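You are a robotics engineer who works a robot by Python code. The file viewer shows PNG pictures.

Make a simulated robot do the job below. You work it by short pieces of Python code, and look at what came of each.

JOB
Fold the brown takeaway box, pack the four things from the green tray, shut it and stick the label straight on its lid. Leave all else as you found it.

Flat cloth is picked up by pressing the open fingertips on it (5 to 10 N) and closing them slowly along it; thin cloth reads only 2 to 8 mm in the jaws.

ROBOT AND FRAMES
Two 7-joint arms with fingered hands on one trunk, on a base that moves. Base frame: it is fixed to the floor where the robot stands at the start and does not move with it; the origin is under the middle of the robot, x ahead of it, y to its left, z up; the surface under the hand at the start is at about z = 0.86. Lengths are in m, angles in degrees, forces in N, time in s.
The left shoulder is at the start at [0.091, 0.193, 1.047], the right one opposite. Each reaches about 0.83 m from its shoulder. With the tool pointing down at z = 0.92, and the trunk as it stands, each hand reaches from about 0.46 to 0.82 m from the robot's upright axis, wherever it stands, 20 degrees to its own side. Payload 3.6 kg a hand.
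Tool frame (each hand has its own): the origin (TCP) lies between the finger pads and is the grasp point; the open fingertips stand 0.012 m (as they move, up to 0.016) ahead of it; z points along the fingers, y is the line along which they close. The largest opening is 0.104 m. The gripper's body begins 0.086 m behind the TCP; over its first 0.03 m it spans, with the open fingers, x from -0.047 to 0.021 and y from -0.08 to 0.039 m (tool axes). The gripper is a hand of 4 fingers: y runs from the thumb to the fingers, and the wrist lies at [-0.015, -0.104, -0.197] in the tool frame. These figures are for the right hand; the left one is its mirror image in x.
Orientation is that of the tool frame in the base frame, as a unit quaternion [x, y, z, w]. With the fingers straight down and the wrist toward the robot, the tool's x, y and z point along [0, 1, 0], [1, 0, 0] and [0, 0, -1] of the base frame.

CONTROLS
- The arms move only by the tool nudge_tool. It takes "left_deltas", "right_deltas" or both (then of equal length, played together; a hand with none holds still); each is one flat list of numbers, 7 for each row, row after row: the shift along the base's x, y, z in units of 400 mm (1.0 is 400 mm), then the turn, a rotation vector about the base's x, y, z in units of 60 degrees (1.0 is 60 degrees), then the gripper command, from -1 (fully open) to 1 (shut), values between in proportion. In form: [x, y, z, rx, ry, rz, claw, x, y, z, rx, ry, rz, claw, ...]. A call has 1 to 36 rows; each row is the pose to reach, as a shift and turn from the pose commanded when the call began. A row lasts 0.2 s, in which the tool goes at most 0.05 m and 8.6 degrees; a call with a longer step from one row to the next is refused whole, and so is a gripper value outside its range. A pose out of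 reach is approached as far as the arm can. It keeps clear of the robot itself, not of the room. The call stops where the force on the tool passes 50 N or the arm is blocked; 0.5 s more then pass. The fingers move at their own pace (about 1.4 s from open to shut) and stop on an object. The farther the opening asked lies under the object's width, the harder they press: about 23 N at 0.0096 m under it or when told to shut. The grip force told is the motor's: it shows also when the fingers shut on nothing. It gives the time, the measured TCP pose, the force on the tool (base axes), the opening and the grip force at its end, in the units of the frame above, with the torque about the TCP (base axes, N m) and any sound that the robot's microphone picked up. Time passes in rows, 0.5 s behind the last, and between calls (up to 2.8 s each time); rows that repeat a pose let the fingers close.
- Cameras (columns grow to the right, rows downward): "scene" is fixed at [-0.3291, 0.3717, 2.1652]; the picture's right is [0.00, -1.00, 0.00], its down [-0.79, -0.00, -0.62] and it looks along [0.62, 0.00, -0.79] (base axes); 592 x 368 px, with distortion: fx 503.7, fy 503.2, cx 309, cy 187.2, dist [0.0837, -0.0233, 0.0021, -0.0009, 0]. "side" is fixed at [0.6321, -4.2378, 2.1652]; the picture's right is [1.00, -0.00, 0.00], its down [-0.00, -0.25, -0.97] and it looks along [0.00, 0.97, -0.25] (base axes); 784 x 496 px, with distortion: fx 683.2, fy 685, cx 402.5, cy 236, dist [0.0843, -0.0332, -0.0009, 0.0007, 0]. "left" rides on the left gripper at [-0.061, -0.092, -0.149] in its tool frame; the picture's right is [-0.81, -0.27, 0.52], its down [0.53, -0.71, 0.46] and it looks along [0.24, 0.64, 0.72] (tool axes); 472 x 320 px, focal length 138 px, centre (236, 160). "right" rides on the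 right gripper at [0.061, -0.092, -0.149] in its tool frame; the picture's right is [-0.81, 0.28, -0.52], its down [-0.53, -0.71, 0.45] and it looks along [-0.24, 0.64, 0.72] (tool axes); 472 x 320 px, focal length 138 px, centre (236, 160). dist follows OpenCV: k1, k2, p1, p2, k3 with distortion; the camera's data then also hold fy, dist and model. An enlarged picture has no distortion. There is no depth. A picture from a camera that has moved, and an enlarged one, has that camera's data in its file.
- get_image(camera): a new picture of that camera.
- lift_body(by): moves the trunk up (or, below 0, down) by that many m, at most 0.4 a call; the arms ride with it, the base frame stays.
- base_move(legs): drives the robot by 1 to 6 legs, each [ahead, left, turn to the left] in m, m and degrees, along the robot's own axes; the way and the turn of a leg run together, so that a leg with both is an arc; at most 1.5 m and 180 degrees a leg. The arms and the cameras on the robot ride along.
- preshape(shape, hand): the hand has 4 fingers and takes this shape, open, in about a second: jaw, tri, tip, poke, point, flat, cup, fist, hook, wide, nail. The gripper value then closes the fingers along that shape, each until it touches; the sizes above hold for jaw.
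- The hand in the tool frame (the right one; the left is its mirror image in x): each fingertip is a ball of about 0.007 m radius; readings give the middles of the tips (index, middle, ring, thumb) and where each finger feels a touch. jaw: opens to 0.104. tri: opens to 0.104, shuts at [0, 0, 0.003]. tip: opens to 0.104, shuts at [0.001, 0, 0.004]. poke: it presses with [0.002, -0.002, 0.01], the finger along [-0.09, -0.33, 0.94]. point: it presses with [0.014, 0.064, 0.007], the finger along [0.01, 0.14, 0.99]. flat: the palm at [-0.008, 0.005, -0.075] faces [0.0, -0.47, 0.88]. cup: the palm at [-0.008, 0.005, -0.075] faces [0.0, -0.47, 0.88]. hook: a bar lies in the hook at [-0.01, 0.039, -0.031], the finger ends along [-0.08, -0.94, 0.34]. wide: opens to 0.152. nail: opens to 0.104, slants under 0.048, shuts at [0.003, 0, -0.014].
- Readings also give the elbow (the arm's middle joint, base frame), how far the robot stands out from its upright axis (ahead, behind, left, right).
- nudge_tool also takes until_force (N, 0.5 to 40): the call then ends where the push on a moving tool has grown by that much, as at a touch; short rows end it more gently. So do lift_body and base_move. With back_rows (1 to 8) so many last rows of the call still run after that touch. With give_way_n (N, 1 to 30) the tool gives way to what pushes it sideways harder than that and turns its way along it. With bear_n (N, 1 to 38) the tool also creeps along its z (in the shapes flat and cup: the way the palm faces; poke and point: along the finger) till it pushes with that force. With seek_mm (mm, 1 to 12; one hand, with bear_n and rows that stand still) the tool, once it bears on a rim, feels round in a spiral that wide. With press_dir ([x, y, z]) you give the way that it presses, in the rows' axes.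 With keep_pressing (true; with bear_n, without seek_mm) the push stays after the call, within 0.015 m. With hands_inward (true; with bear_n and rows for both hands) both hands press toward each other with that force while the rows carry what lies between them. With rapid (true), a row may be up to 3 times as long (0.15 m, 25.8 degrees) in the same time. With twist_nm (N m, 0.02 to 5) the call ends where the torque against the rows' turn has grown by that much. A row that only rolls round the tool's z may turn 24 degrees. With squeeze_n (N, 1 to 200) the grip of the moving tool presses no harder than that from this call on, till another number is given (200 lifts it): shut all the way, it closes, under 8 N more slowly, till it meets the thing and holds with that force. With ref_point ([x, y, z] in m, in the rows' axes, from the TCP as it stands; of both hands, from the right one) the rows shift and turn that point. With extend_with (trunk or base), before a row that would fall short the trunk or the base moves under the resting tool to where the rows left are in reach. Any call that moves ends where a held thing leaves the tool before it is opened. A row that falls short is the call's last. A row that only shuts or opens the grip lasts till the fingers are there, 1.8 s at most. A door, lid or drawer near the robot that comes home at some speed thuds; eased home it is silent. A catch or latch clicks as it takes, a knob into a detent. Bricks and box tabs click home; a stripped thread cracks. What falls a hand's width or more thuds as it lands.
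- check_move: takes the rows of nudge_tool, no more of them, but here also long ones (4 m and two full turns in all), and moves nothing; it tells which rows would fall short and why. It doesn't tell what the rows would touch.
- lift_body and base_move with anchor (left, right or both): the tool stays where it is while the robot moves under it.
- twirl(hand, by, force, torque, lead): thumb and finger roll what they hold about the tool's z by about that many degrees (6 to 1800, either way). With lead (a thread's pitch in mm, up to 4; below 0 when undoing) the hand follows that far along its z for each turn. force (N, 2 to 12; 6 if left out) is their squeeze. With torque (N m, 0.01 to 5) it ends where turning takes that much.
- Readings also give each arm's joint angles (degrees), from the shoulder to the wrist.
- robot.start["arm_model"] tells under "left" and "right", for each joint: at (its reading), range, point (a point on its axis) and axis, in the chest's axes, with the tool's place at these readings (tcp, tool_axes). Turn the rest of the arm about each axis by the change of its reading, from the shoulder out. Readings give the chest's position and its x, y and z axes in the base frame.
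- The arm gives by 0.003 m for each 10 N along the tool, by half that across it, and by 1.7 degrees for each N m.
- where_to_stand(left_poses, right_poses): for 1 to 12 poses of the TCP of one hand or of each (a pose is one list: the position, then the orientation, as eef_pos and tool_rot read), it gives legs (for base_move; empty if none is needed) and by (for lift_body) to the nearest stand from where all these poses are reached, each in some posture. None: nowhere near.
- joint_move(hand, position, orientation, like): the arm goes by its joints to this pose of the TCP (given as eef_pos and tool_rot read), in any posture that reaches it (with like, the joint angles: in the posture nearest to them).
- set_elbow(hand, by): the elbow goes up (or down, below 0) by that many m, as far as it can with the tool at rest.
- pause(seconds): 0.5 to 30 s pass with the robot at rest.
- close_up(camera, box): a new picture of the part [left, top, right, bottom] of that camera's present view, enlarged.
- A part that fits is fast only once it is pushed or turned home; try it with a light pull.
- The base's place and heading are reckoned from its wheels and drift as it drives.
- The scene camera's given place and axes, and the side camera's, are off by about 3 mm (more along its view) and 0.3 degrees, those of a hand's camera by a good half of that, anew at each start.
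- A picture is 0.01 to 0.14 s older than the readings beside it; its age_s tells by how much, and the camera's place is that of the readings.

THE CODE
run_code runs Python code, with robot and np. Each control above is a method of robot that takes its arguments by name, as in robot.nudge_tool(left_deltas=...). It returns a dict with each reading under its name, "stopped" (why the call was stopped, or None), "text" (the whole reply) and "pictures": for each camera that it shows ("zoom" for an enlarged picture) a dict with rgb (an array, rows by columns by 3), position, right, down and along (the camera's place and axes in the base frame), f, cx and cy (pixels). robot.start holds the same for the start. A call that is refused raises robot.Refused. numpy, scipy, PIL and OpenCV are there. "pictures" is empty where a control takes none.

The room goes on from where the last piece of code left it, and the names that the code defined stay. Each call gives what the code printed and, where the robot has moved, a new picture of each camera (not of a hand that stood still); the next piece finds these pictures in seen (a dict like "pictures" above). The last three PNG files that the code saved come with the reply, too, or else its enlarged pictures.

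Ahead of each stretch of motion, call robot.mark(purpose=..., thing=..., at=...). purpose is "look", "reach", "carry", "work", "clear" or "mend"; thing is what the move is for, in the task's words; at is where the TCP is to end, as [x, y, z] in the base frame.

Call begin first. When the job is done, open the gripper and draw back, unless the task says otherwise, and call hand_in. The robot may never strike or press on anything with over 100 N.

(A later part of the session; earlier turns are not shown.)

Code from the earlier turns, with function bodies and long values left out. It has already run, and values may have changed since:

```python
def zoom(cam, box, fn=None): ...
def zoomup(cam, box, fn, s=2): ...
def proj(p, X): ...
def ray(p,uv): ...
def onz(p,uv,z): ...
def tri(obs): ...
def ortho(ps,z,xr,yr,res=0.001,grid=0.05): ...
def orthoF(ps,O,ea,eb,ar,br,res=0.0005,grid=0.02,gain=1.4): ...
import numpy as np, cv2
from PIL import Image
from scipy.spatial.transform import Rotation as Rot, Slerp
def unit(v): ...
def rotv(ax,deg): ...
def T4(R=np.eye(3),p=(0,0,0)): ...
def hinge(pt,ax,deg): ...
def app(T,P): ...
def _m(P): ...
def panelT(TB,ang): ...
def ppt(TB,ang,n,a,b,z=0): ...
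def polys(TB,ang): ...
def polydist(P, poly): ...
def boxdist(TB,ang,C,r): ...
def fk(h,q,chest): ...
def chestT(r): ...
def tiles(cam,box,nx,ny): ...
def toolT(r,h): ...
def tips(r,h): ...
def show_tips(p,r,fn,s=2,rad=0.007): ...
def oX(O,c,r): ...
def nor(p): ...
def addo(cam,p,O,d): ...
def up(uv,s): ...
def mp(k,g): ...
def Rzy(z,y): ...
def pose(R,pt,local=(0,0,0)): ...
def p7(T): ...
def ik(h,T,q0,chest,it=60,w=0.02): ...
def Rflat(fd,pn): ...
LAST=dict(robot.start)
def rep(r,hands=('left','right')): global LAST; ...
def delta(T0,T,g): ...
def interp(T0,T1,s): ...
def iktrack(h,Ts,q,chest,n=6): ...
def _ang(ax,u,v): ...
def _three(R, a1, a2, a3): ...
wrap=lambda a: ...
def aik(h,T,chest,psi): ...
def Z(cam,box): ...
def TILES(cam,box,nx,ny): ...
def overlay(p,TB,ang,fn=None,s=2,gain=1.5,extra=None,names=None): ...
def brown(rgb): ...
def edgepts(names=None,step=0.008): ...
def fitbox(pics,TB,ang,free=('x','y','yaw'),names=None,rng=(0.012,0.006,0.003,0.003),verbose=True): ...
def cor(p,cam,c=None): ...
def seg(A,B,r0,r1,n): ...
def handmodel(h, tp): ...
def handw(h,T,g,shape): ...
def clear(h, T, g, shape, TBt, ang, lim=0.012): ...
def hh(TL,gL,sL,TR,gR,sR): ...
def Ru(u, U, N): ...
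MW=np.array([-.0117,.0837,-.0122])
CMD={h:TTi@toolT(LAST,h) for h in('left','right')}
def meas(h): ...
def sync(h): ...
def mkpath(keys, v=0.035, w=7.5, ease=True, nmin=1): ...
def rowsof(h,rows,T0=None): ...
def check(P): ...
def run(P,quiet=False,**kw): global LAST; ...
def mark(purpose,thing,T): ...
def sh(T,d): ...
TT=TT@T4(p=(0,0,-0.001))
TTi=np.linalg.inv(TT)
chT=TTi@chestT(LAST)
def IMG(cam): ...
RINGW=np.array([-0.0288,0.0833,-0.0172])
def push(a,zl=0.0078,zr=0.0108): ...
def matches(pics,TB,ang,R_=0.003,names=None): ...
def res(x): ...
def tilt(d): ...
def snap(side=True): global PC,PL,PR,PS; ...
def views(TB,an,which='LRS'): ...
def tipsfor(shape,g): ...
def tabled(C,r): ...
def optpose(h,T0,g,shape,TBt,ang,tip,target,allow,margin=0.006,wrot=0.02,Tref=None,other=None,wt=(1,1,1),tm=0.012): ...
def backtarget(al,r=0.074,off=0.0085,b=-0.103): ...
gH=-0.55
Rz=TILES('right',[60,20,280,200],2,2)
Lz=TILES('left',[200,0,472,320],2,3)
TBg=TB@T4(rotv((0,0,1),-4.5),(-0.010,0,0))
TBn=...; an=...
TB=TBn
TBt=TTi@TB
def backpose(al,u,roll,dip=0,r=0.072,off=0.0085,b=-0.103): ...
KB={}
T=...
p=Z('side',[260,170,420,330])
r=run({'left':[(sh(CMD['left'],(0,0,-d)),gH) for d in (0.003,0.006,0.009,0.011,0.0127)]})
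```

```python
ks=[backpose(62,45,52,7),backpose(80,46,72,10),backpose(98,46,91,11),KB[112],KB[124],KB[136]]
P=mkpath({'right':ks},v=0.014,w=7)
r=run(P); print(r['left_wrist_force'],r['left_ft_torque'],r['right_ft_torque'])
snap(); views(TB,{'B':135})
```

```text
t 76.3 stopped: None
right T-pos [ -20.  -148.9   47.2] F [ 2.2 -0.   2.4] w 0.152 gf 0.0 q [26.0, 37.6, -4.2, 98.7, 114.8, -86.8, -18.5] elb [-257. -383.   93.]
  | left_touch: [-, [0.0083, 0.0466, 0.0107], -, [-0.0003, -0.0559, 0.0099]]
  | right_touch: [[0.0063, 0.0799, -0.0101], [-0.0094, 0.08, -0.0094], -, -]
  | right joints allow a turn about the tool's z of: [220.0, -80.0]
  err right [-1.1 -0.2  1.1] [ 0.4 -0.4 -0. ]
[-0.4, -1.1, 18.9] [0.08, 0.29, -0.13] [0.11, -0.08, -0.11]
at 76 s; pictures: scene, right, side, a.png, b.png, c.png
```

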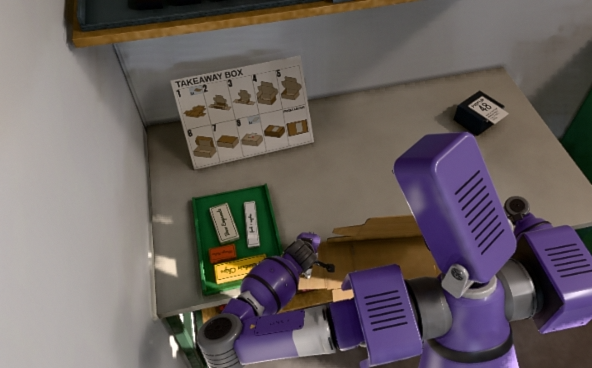

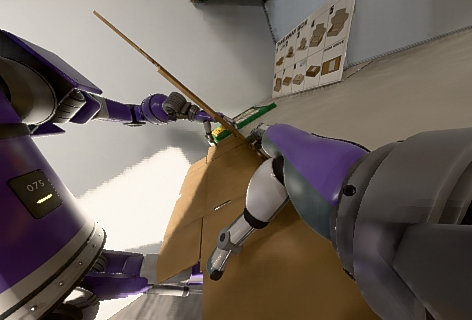

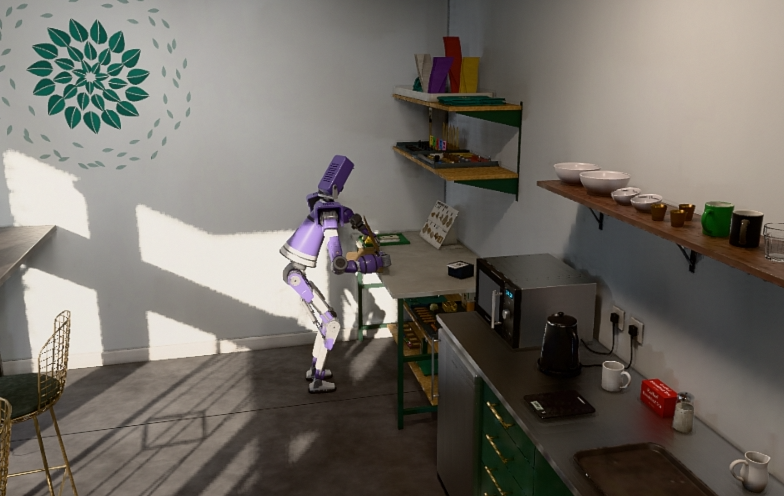

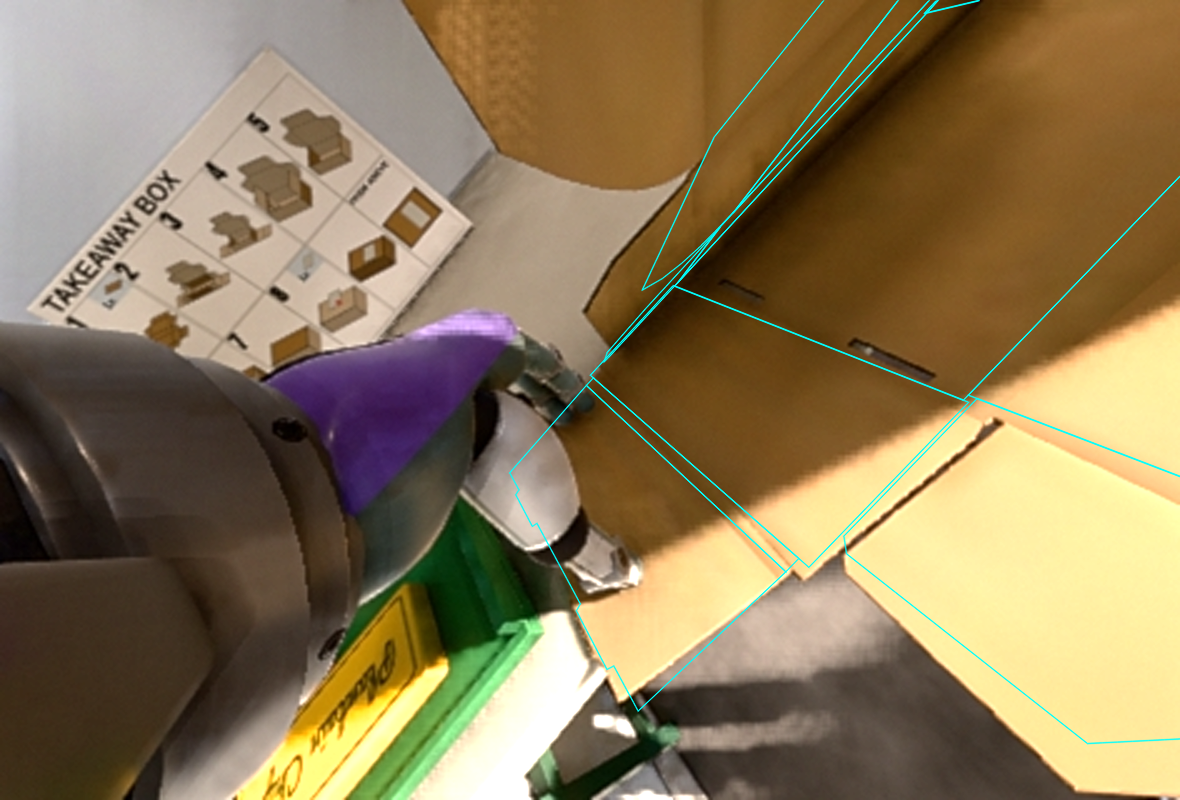

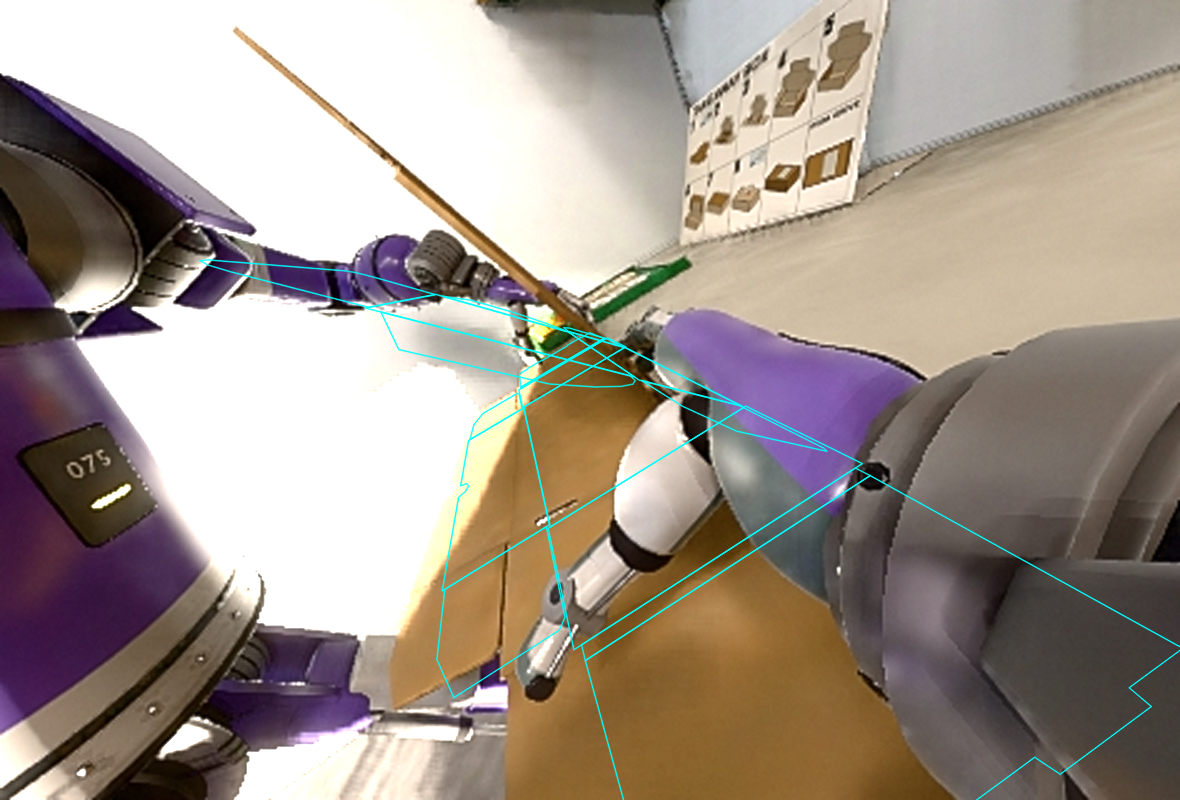

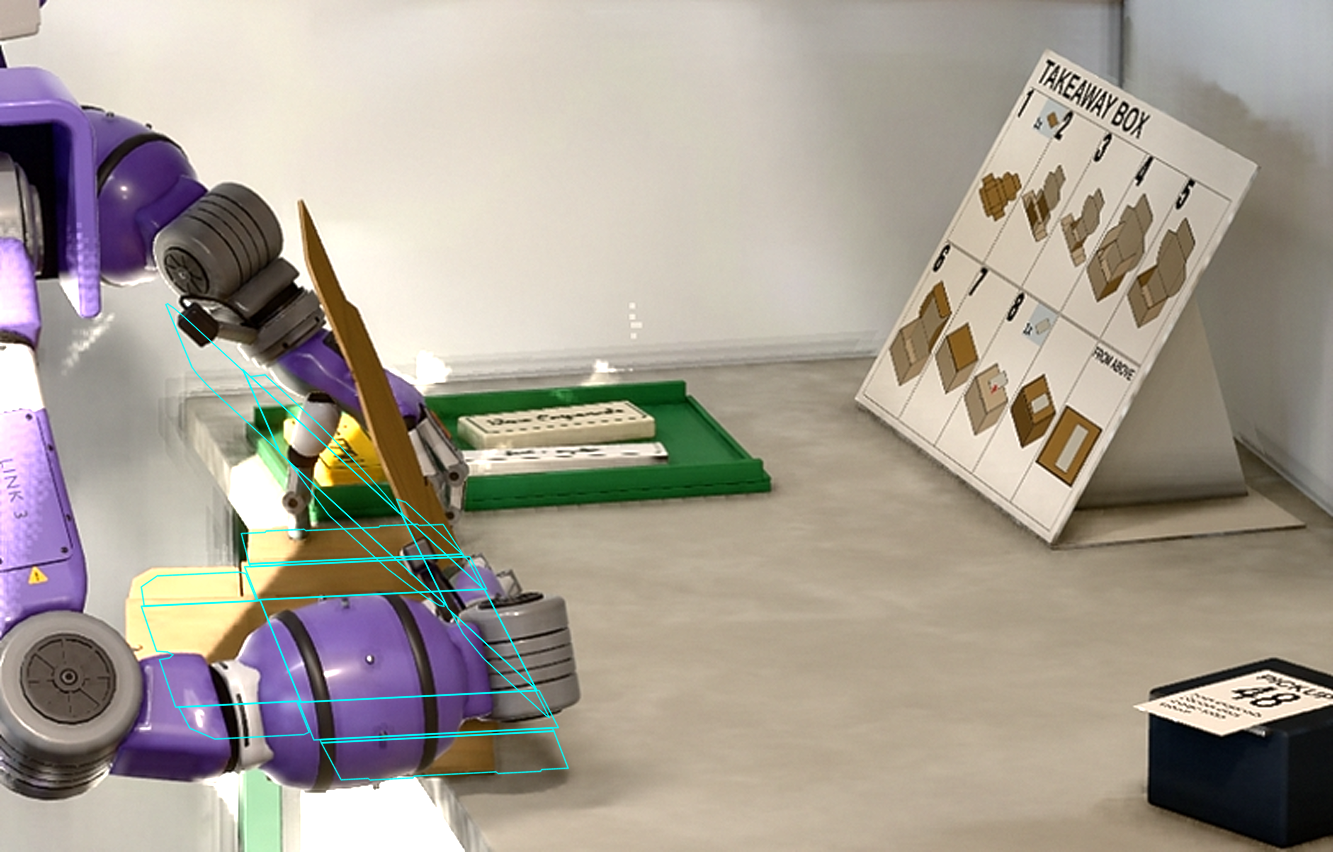

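```python
Rz=TILES('right',[80,0,280,320],2,3); Lz=TILES('left',[180,0,472,320],2,3)
TBg=TT@hinge((0.05,0.25,0),(0,0,1),-4.8)@TBt
TBn,an=fitbox(Rz+Lz+[PS,PC],TBg,{'B':112},free=('x','y','yaw','B','lid'),rng=(0.02,0.015,0.01,0.005,0.003)); print(an,(TTi@TBn).round(4))
views(TBn,an,'LRS')
print((app(np.linalg.inv(TBn),tips(LAST,'right'))*1e3).round(1),(app(np.linalg.inv(TBn),tips(LAST,'left'))*1e3).round(1))
```

```text
n 810 med 0.7 {'x': np.float64(1.75), 'y': np.float64(-2.75), 'yaw': np.float64(0.05), 'B': np.float64(-0.54), 'lid': np.float64(0.7)} {np.str_('lR'): 54, np.str_('B'): 57, np.str_('BL'): 57, np.str_('sL'): 19, np.str_('BR'): 4, np.str_('lid'): 165, np.str_('FL'): 4, np.str_('base'): 88, np.str_('lF'): 80, np.str_('lL'): 96, np.str_('sR'): 5, np.str_('F'): 17, np.str_('iL'): 50, np.str_('FR'): 32, np.str_('iR'): 25, np.str_('oR'): 11, np.str_('oL'): 46}
{'B': np.float64(111.46496345062397), 'lid': np.float64(0.7038140760811074)} [[ 0.9889  0.1483  0.      0.0069]
 [-0.1483  0.9889  0.      0.0032]
 [ 0.      0.      1.      0.001 ]
 [ 0.      0.      0.      1.    ]]
[[  50.8  -96.8   73.6]
 [  57.3  -97.2   58.3]
 [  67.3 -101.8   45.7]
 [ -41.7 -230.2   36.5]] [[ 54.9 223.1   7.5]
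 [ 58.4 240.    8. ]
 [ 64.7 255.2  11.9]
 [-35.6 255.5   8.4]]
at 76 s; pictures: a.png, b.png, c.png
```

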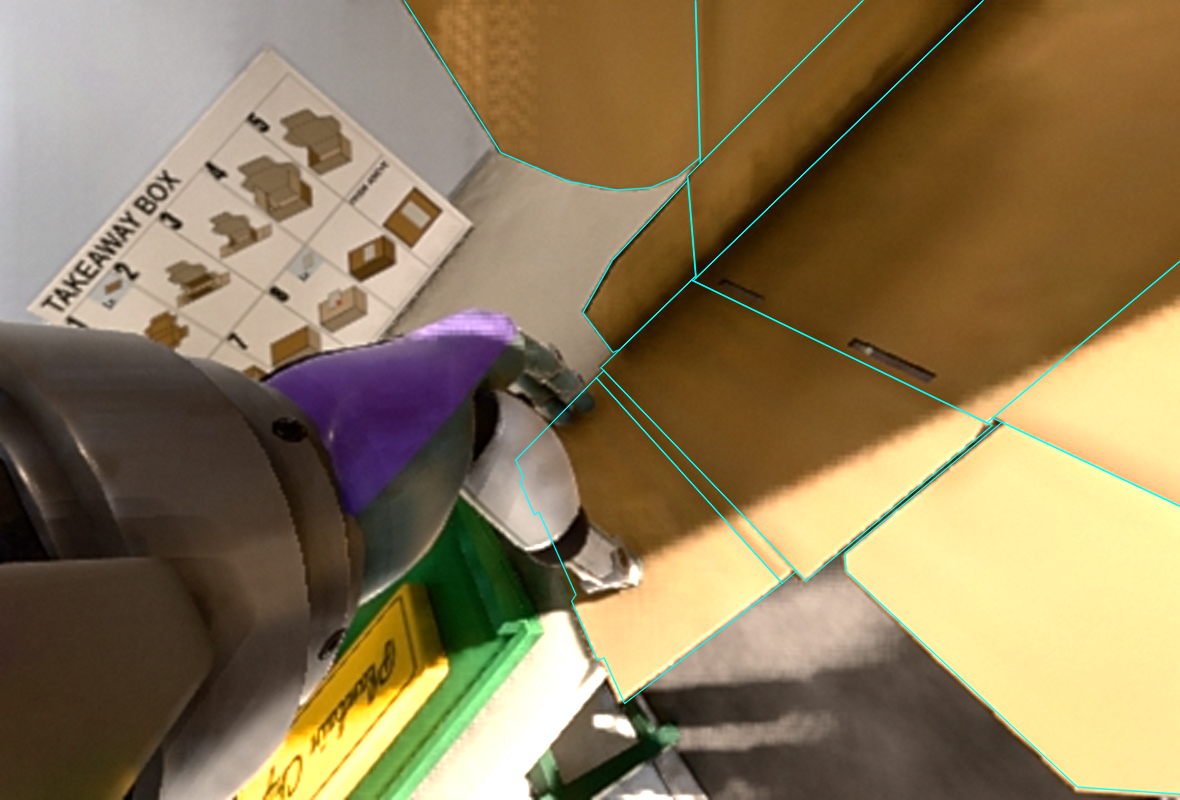

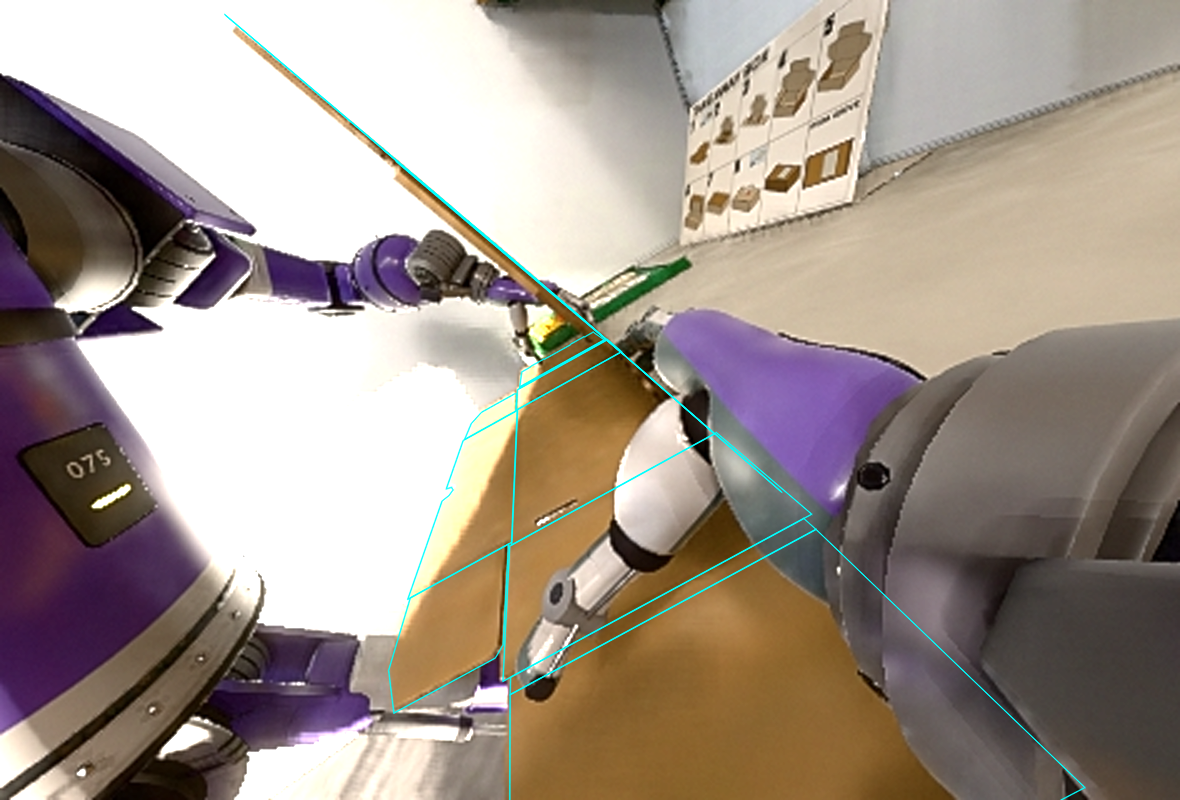

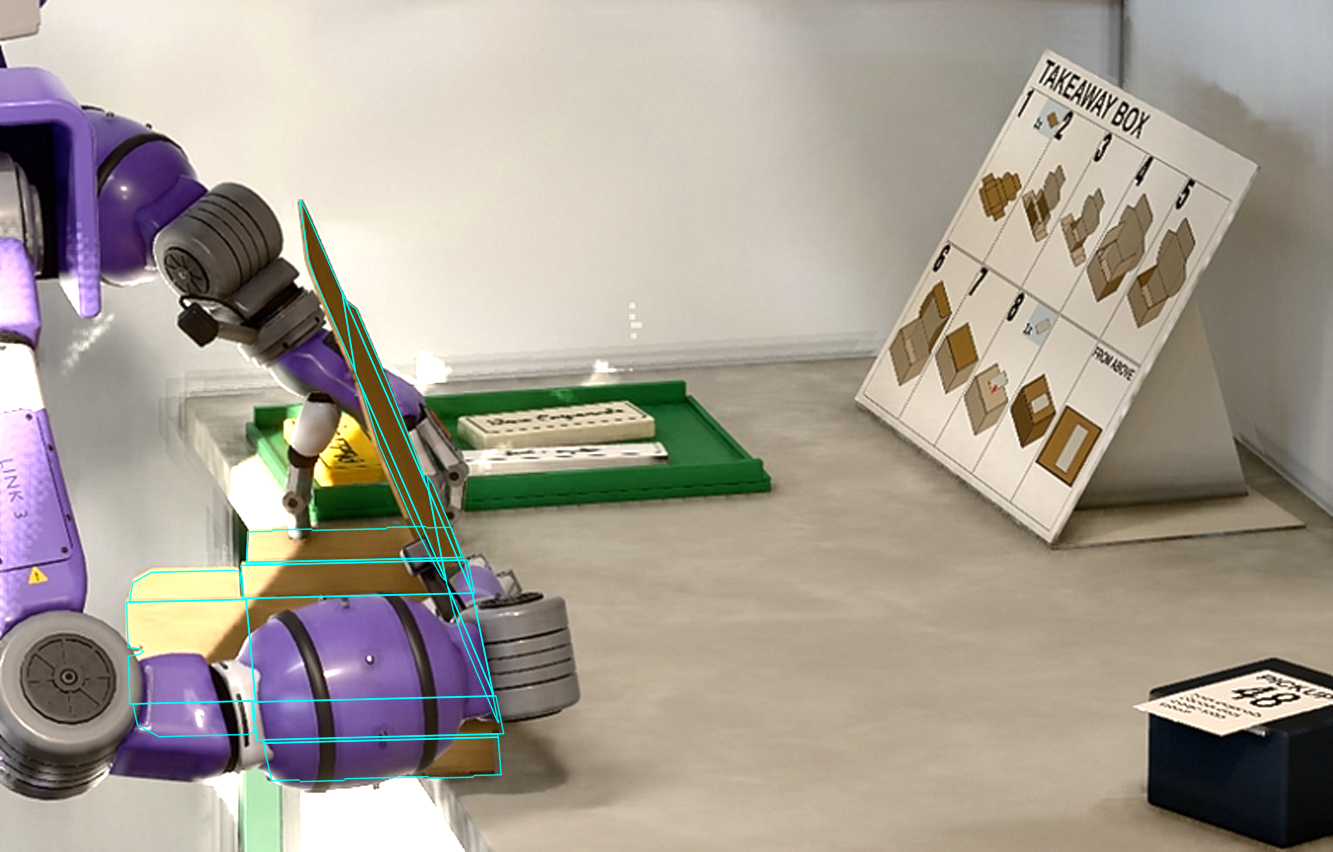

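```python
TB=TBn; TBt=TTi@TB
T=meas('right'); KB={}
for al,rr,tip,dr,dd in ((118,0.058,1,0,0),(126,0.056,1,-1,0),(136,0.056,1,-3,0),(148,0.058,2,0,-5),(158,0.064,2,0,-5),(167,0.066,2,0,-4),(174,0.066,2,0,-4)):
    tg=backtarget(al,r=rr,off=0.0075,b=-0.099)
    T0=pose(rotv((0,1,0),dr)@rotv((1,0,0),dd)@T[:3,:3],tg,MW if tip==1 else RINGW)
    T=optpose('right',T0,-1,'wide',TBt,{'B':al},tip,tg,['B','lid'],margin=0.004,tm=0.016); KB[al]=T
    print(al,clear('right',T,-1,'wide',TBt,{'B':al},0.006),'wr',app(T,[-.015,-.104,-.197]).round(3),np.degrees(Rot.from_matrix(T[:3,:3]@meas('right')[:3,:3].T).as_rotvec()).round(),(app(T,MW)*1e3).round(),clear('left',meas('left'),gH,'jaw',TBt,{'B':al},0.012).count('BL'))
print((app(meas('right'),MW)*1e3).round())
```

```text
118 B:tip0+0 B:tip1+0 B:tip2+2 lid:tip0+2 wr [ 0.03  -0.362  0.093] [ 0. -0.  0.] [  48. -102.   55.] 1
126 B:tip1+0 B:tip2+0 B:tip0+2 lid:tip0+5 wr [ 0.023 -0.361  0.087] [ 0. -1.  0.] [  42. -101.   50.] 1
136 B:tip2-1 B:tip1+0 B:tip0+4 iR:tht+4 wr [ 0.013 -0.359  0.084] [-1. -6.  0.] [  34. -100.   44.] 1
148 B:tip2+0 B:tip1+3 lid:tip1+5 wr [-0.008 -0.347  0.111] [-6. -6.  1.] [ 13. -91.  49.] 1
158 B:tip2+0 B:tip1+5 lid:tip1+5 wr [-0.019 -0.338  0.126] [-11.  -6.   1.] [  2. -89.  42.] 1
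167 B:tip2+0 wr [-0.025 -0.33   0.134] [-15.  -6.   1.] [ -4. -87.  32.] 1
174 B:tip2+0 wr [-0.027 -0.321  0.142] [-19.  -6.   1.] [ -7. -86.  24.] 1
[  50. -101.   58.]
at 76 s; pictures: none, as the robot has not moved
```

```python
print(clear('left',meas('left'),gH,'jaw',TBt,{'B':140},0.014))
P=mkpath({'right':[KB[a] for a in (118,126,136,148,158)]},v=0.010,w=5)
r=run(P); print(r['left_wrist_force'],r['left_ft_torque'],r['right_ft_torque'])
snap(); Rz=TILES('right',[80,0,280,320],2,3); Lz=TILES('left',[180,0,472,320],2,3)
TBn,an=fitbox(Rz+Lz+[PS,PC],TB,{'B':156},free=('x','y','yaw','B','lid'),rng=(0.02,0.015,0.01,0.005,0.003)); print(an,(TTi@TBn).round(4))
views(TBn,an,'LRS')
```

```text
iL:tip0-2 iL:tip1-2 iL:tht-1 TABLE:tip1+0 iL:tip2+2 sL:tip0+7 iL:mid+14 oL:tip0+14
t 78.4 stopped: None
right T-pos [ -65.9 -140.7   35.3] F [ 2.6 -2.9  3.2] w 0.1514 gf 0.0 q [15.2, 43.0, -1.4, 115.4, 106.5, -79.2, -17.4] elb [-299. -406.  111.]
  | left_touch: [[-0.01, 0.0488, 0.0108], [0.0086, 0.0468, 0.0114], -, [0.0028, -0.0569, 0.009]]
  | right_touch: [-, [-0.0128, 0.0824, -0.0086], [-0.0277, 0.0819, -0.0118], -]
  | right joints allow a turn about the tool's z of: [180.0, -160.0]
  err right [ 0.2 -0.5  2.2] [ 0.3 -0.6 -0.1]
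[-2.9, -0.4, 16.8] [0.1, 0.06, -0.28] [0.27, -0.16, -0.31]
n 529 med 1.41 {'x': np.float64(-19.45), 'y': np.float64(15.86), 'yaw': np.float64(-4.84), 'B': np.float64(-18.9), 'lid': np.float64(29.11)} {np.str_('oL'): 49, np.str_('B'): 93, np.str_('BR'): 11, np.str_('sL'): 24, np.str_('lid'): 31, np.str_('base'): 99, np.str_('lF'): 3, np.str_('lL'): 14, np.str_('sR'): 14, np.str_('F'): 21, np.str_('iL'): 31, np.str_('FR'): 9, np.str_('iR'): 51, np.str_('oR'): 18, np.str_('BL'): 61}
{'B': np.float64(137.1038091690437), 'lid': np.float64(29.10808195514533)} [[ 0.9729  0.2313  0.     -0.01  ]
 [-0.2313  0.9729  0.      0.0218]
 [ 0.      0.      1.      0.001 ]
 [ 0.      0.      0.      1.    ]]
at 78 s; pictures: scene, right, side, a.png, b.png, c.png
```

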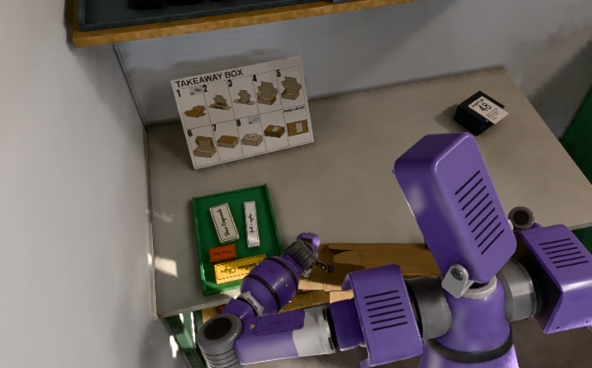

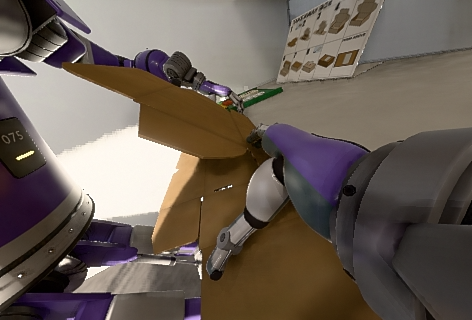

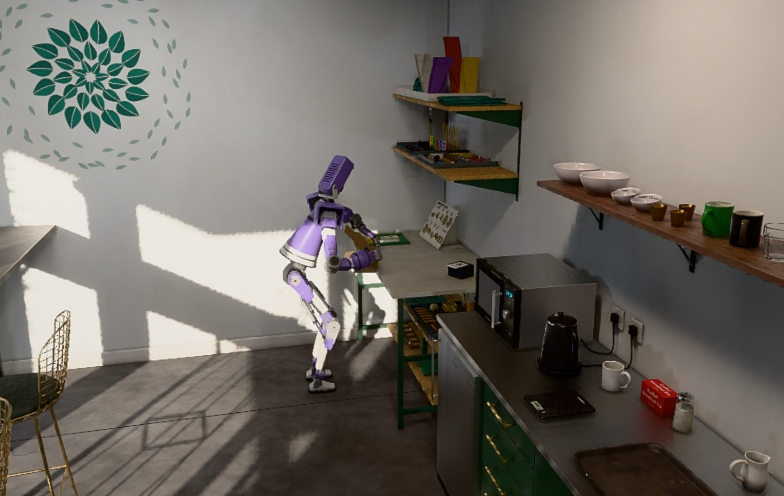

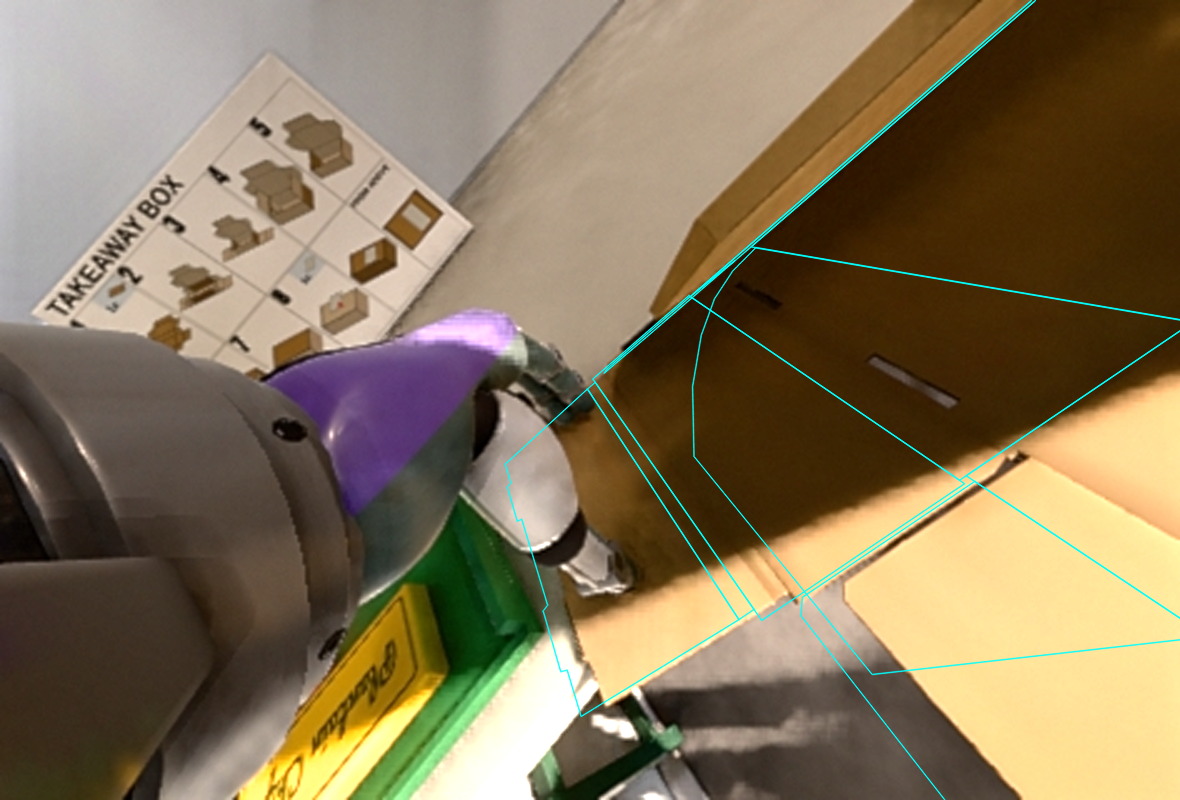

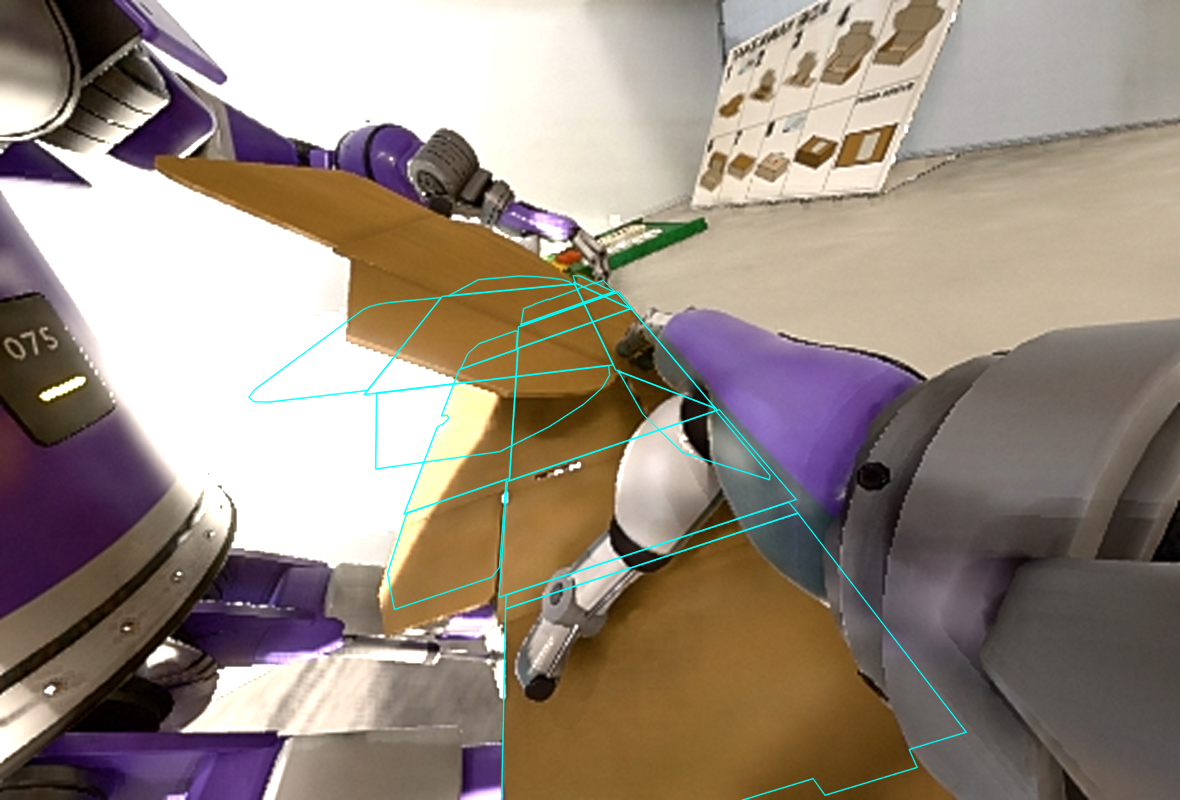

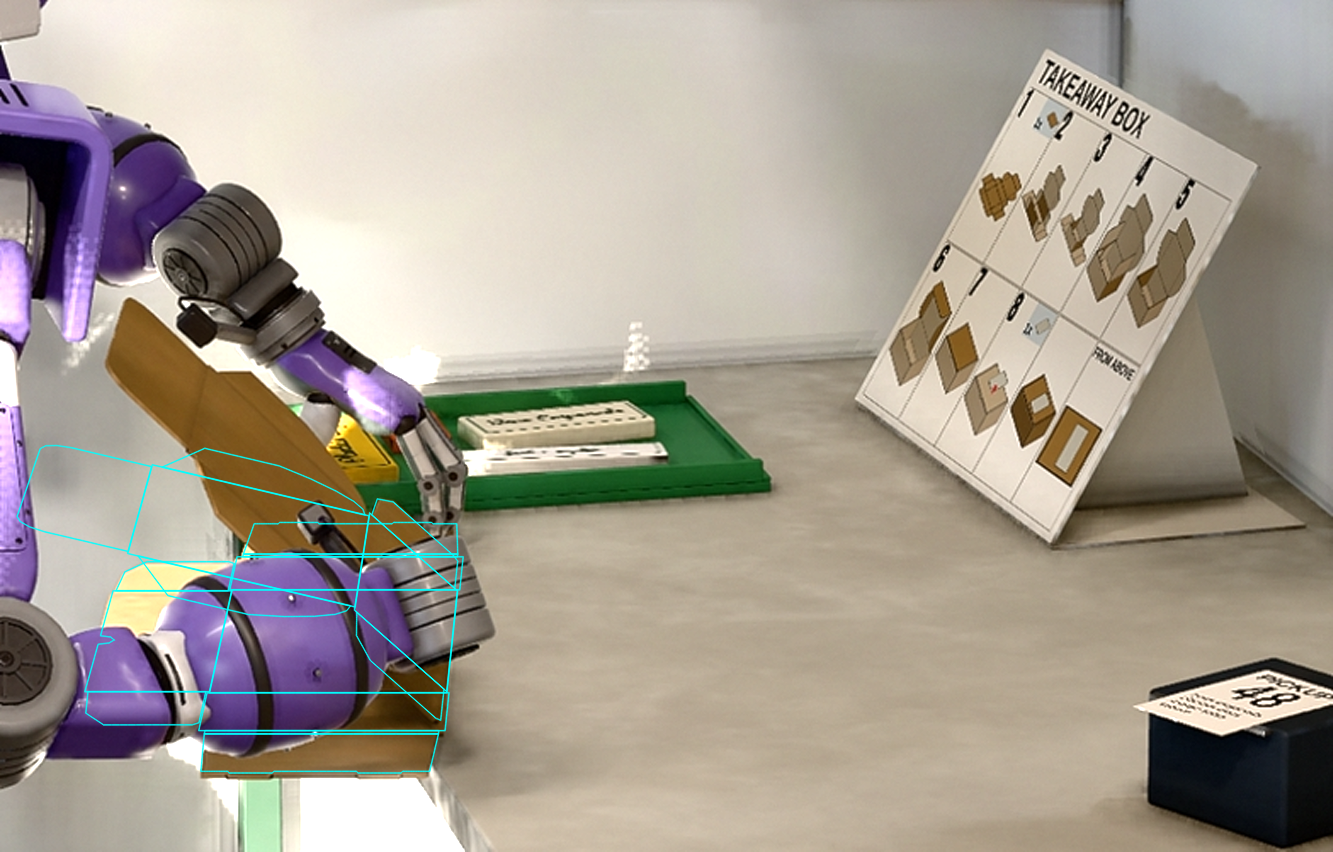

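```python
TBg=TT@hinge((0.05,0.25,0),(0,0,1),-5.2)@TBt
TBn,an=fitbox(Rz+Lz+[PS,PC],TBg,{'B':135},free=('x','y','yaw','B','lid','pitch','roll','z'),rng=(0.015,0.01,0.005,0.003)); print(an,(TTi@TBn).round(4))
views(TBn,an,'LRS')
print((app(np.linalg.inv(TBn),tips(LAST,'right'))*1e3).round(1),(app(np.linalg.inv(TBn),tips(LAST,'left'))*1e3).round(1))
```

```text
n 680 med 0.86 {'x': np.float64(1.8), 'y': np.float64(0.6), 'yaw': np.float64(0.34), 'B': np.float64(0.47), 'lid': np.float64(-0.42), 'pitch': np.float64(0.04), 'roll': np.float64(0.28), 'z': np.float64(-0.28)} {np.str_('lR'): 34, np.str_('oL'): 39, np.str_('B'): 77, np.str_('sL'): 24, np.str_('BR'): 9, np.str_('lid'): 46, np.str_('base'): 92, np.str_('lF'): 87, np.str_('lL'): 61, np.str_('sR'): 10, np.str_('F'): 25, np.str_('iL'): 32, np.str_('FR'): 22, np.str_('iR'): 48, np.str_('oR'): 25, np.str_('BL'): 49}
{'B': np.float64(135.46871692296463), 'lid': np.float64(-0.42133950477950827)} [[ 0.9728  0.2315 -0.0004 -0.0134]
 [-0.2315  0.9728 -0.005   0.0083]
 [-0.0007  0.0049  1.      0.0007]
 [ 0.      0.      0.      1.    ]]
[[  27.7  -89.4   59.9]
 [  37.3  -92.9   47.2]
 [  50.8  -96.    34.9]
 [ -45.8 -236.9   33.6]] [[ 56.5 228.7   6.6]
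 [ 58.9 244.2   7.2]
 [ 64.  259.9  11.1]
 [-36.8 255.6   7.2]]
at 78 s; pictures: a.png, b.png, c.png
```

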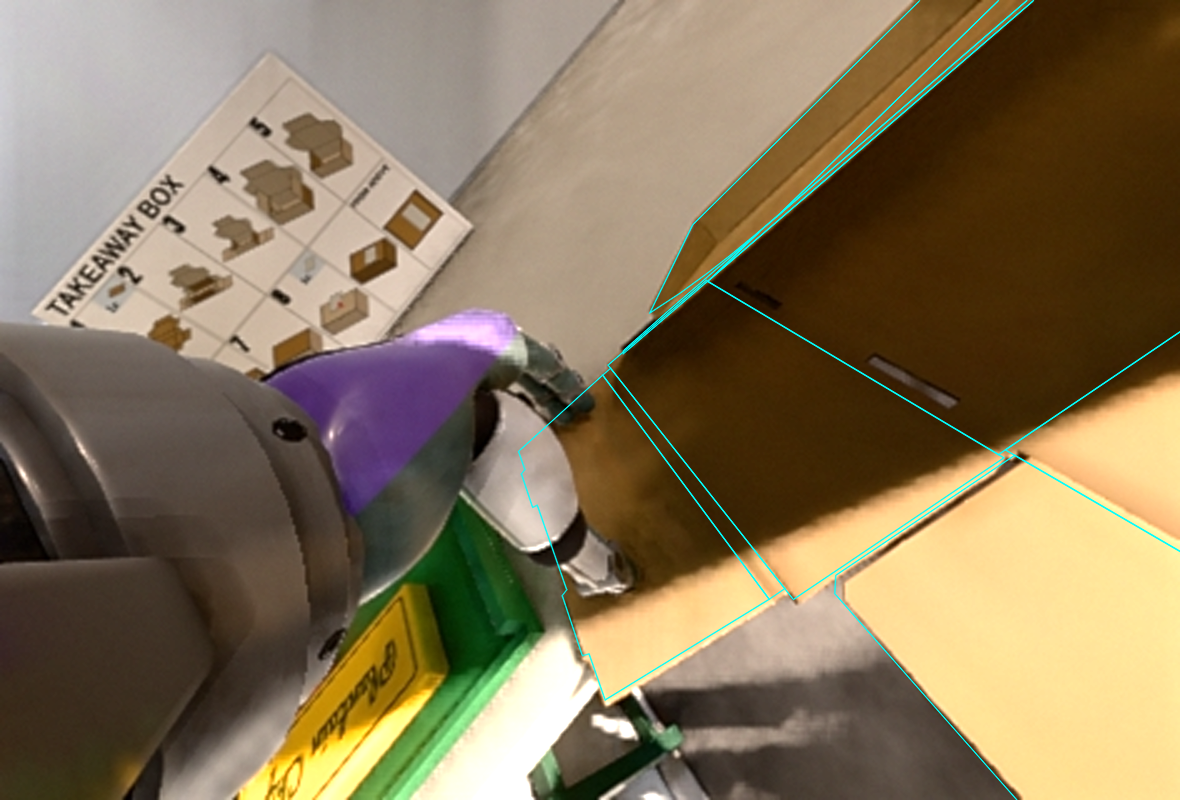

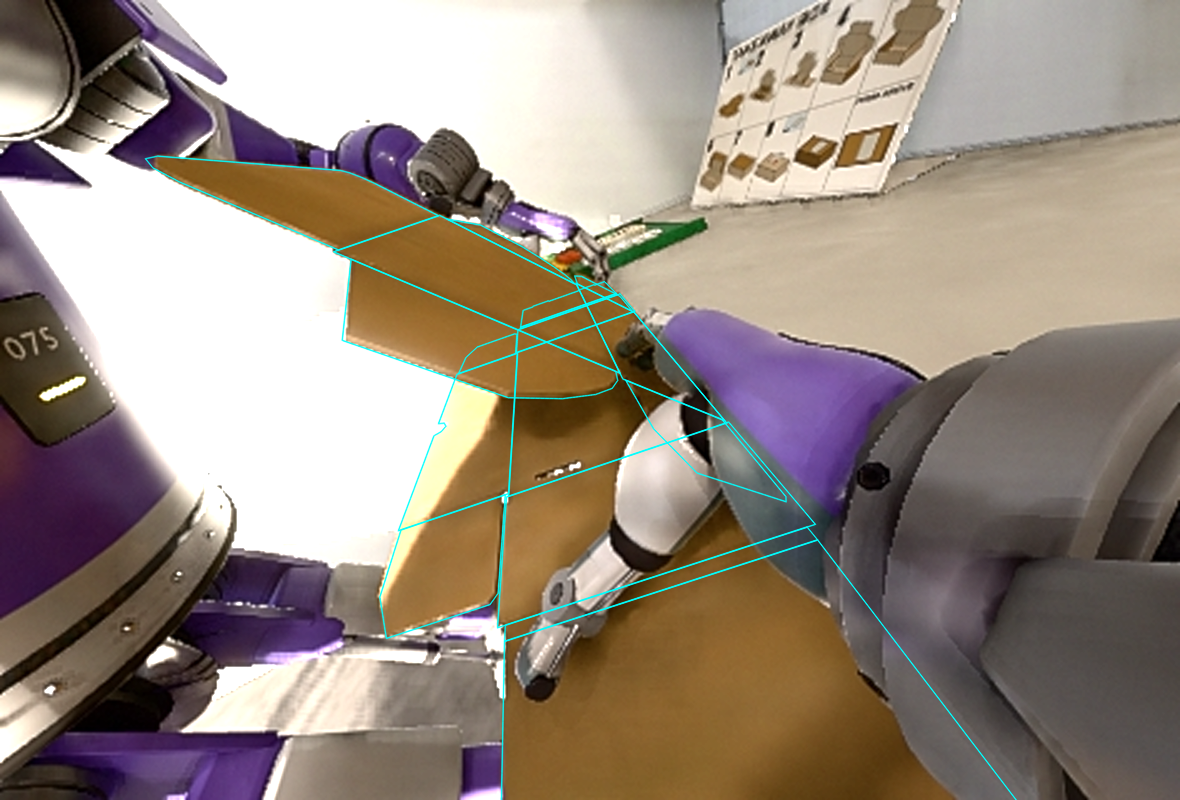

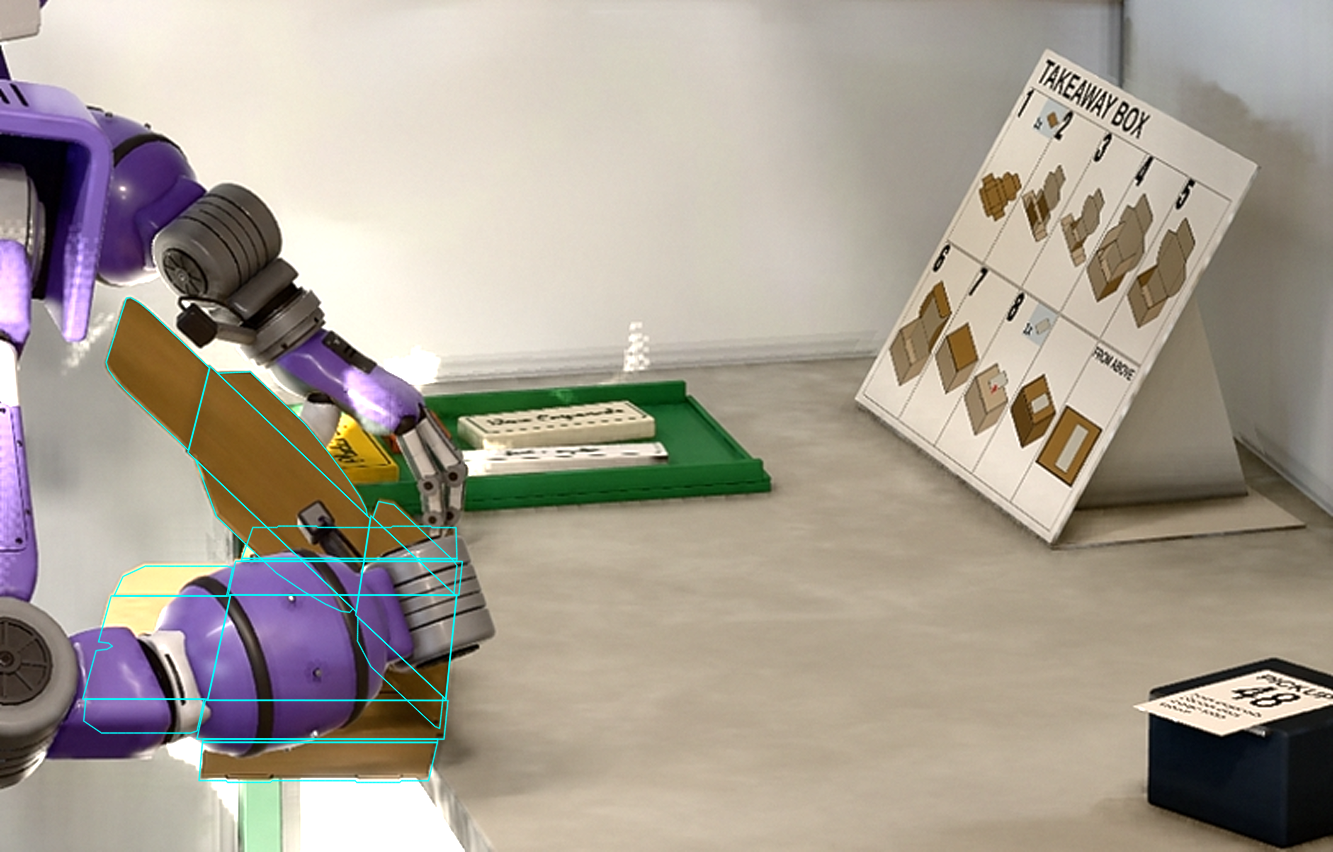

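```python
TB=T4(rotv((0,0,1),13.76-13.4),np.r_[TBn[:2,3],0.862]); TBt=TTi@TB
T=meas('right'); tpR=np.array(LAST['right_fingertips']); KB={}
PBi=np.linalg.inv(panelT(TBt,{'B':135.5})['B']); print((app(PBi,app(T,tpR))*1e3).round(1))
loc=app(PBi,app(T,RINGW))
for al,dr,dd in ((145,-5,-4),(155,-10,-10),(165,-14,-16),(174,-17,-22)):
    l=loc+np.array([-0.002*(al-135)/39,0,0]); tg=app(panelT(TBt,{'B':al})['B'],l)
    Rb=TBt[:3,:3]; T0=pose(Rb@rotv((1,0,0),dd)@rotv((0,1,0),dr)@Rb.T@T[:3,:3],tg,RINGW); KB[al]=T0
    print(al,clear('right',T0,-1,'wide',TBt,{'B':al},0.012),'wr',app(T0,[-.015,-.104,-.197]).round(3),(tg*1e3).round(1))
print((app(T,RINGW)*1e3).round(1), np.linalg.norm(CMD['right'][:3,3]-T[:3,3]))
```

```text
[[ 153.5  -89.7   -7.8]
 [ 137.7  -93.1   -5.4]
 [ 119.4  -96.1   -6. ]
 [ 186.8 -237.1   62.9]]
145 B:tip1-2 B:tip2-2 B:tip0+2 lid:tip0+3 B:mid+11 BR:tip2+12 wr [-0.031 -0.329  0.141] [  8.7 -97.3  29.4]
155 B:tip2-2 B:tip1-1 B:tip0+4 lid:tip0+6 B:mid+11 wr [-0.04  -0.313  0.16 ] [  4.8 -96.3  23.4]
165 B:tip2-2 B:tip1+0 B:tip0+6 base:tip2+8 lid:tip0+8 TABLE:tip2+10 B:mid+12 wr [-0.046 -0.296  0.176] [  2.  -95.7  16.8]
174 B:tip2-2 B:tip1+1 base:tip2+2 TABLE:tip2+4 base:tip1+7 B:tip0+8 lid:tip0+11 B:mid+12 wr [-0.048 -0.277  0.19 ] [  0.5 -95.3  10.7]
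[ 13.3 -98.4  34.5] 0.00226264638917463
at 78 s; pictures: none, as the robot has not moved
```

```python
off=CMD['right'][:3,3]-meas('right')[:3,3]
P=mkpath({'right':[sh(KB[a],off+np.array([0.001*i,0,0])) for i,a in enumerate((145,155,165,174))]},v=0.012,w=4)
r=run(P); print(r['left_wrist_force'],r['left_ft_torque'],r['right_ft_torque'])
snap(); Rz=TILES('right',[80,0,280,320],2,3); Lz=TILES('left',[180,0,472,320],2,3)
TBn,an=fitbox(Rz+Lz+[PS,PC],TB,{'B':168},free=('x','y','yaw','B','lid','pitch','roll','z'),rng=(0.015,0.01,0.005,0.003)); print(an,(TTi@TBn).round(4))
views(TBn,an,'LRS')
```

```text
t 80.7 stopped: None
right T-pos [ -66.6 -140.7   27. ] F [ 6.3 -6.8 28.6] w 0.1521 gf 0.0 q [15.2, 49.7, -4.5, 133.4, 82.4, -73.8, -6.8] elb [-296. -430.  134.]
  | left_touch: [-, [0.0093, 0.047, 0.0112], -, [0.0015, -0.0564, 0.0095]]
  | right_touch: [[0.0068, 0.084, -0.0115], [-0.0071, 0.0904, -0.0087], -, -]
  | right joints allow a turn about the tool's z of: [30.0, -190.0]
  err right [ 7.3 -0.3 13.7] [ 3.7 -3.7 -1.7]
[-1.2, -0.2, 17.4] [0.09, 0.04, -0.28] [2.24, -1.15, -0.81]
n 485 med 0.5 {'x': np.float64(-0.87), 'y': np.float64(7.99), 'yaw': np.float64(-0.11), 'B': np.float64(2.42), 'lid': np.float64(-3.52), 'pitch': np.float64(-0.96), 'roll': np.float64(0.0), 'z': np.float64(-0.62)} {np.str_('lR'): 9, np.str_('oL'): 50, np.str_('B'): 136, np.str_('BR'): 14, np.str_('sL'): 12, np.str_('lid'): 2, np.str_('base'): 128, np.str_('sR'): 6, np.str_('lL'): 1, np.str_('F'): 4, np.str_('iL'): 13, np.str_('FR'): 9, np.str_('iR'): 51, np.str_('oR'): 18, np.str_('BL'): 32}
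{'B': np.float64(170.42255295216736), 'lid': np.float64(-3.515444218173084)} [[ 0.9721  0.2342 -0.0164 -0.0124]
 [-0.2342  0.9722  0.0038  0.0163]
 [ 0.0168  0.0001  0.9999  0.0004]
 [ 0.      0.      0.      1.    ]]
at 86 s; pictures: scene, right, side, a.png, b.png, c.png
```

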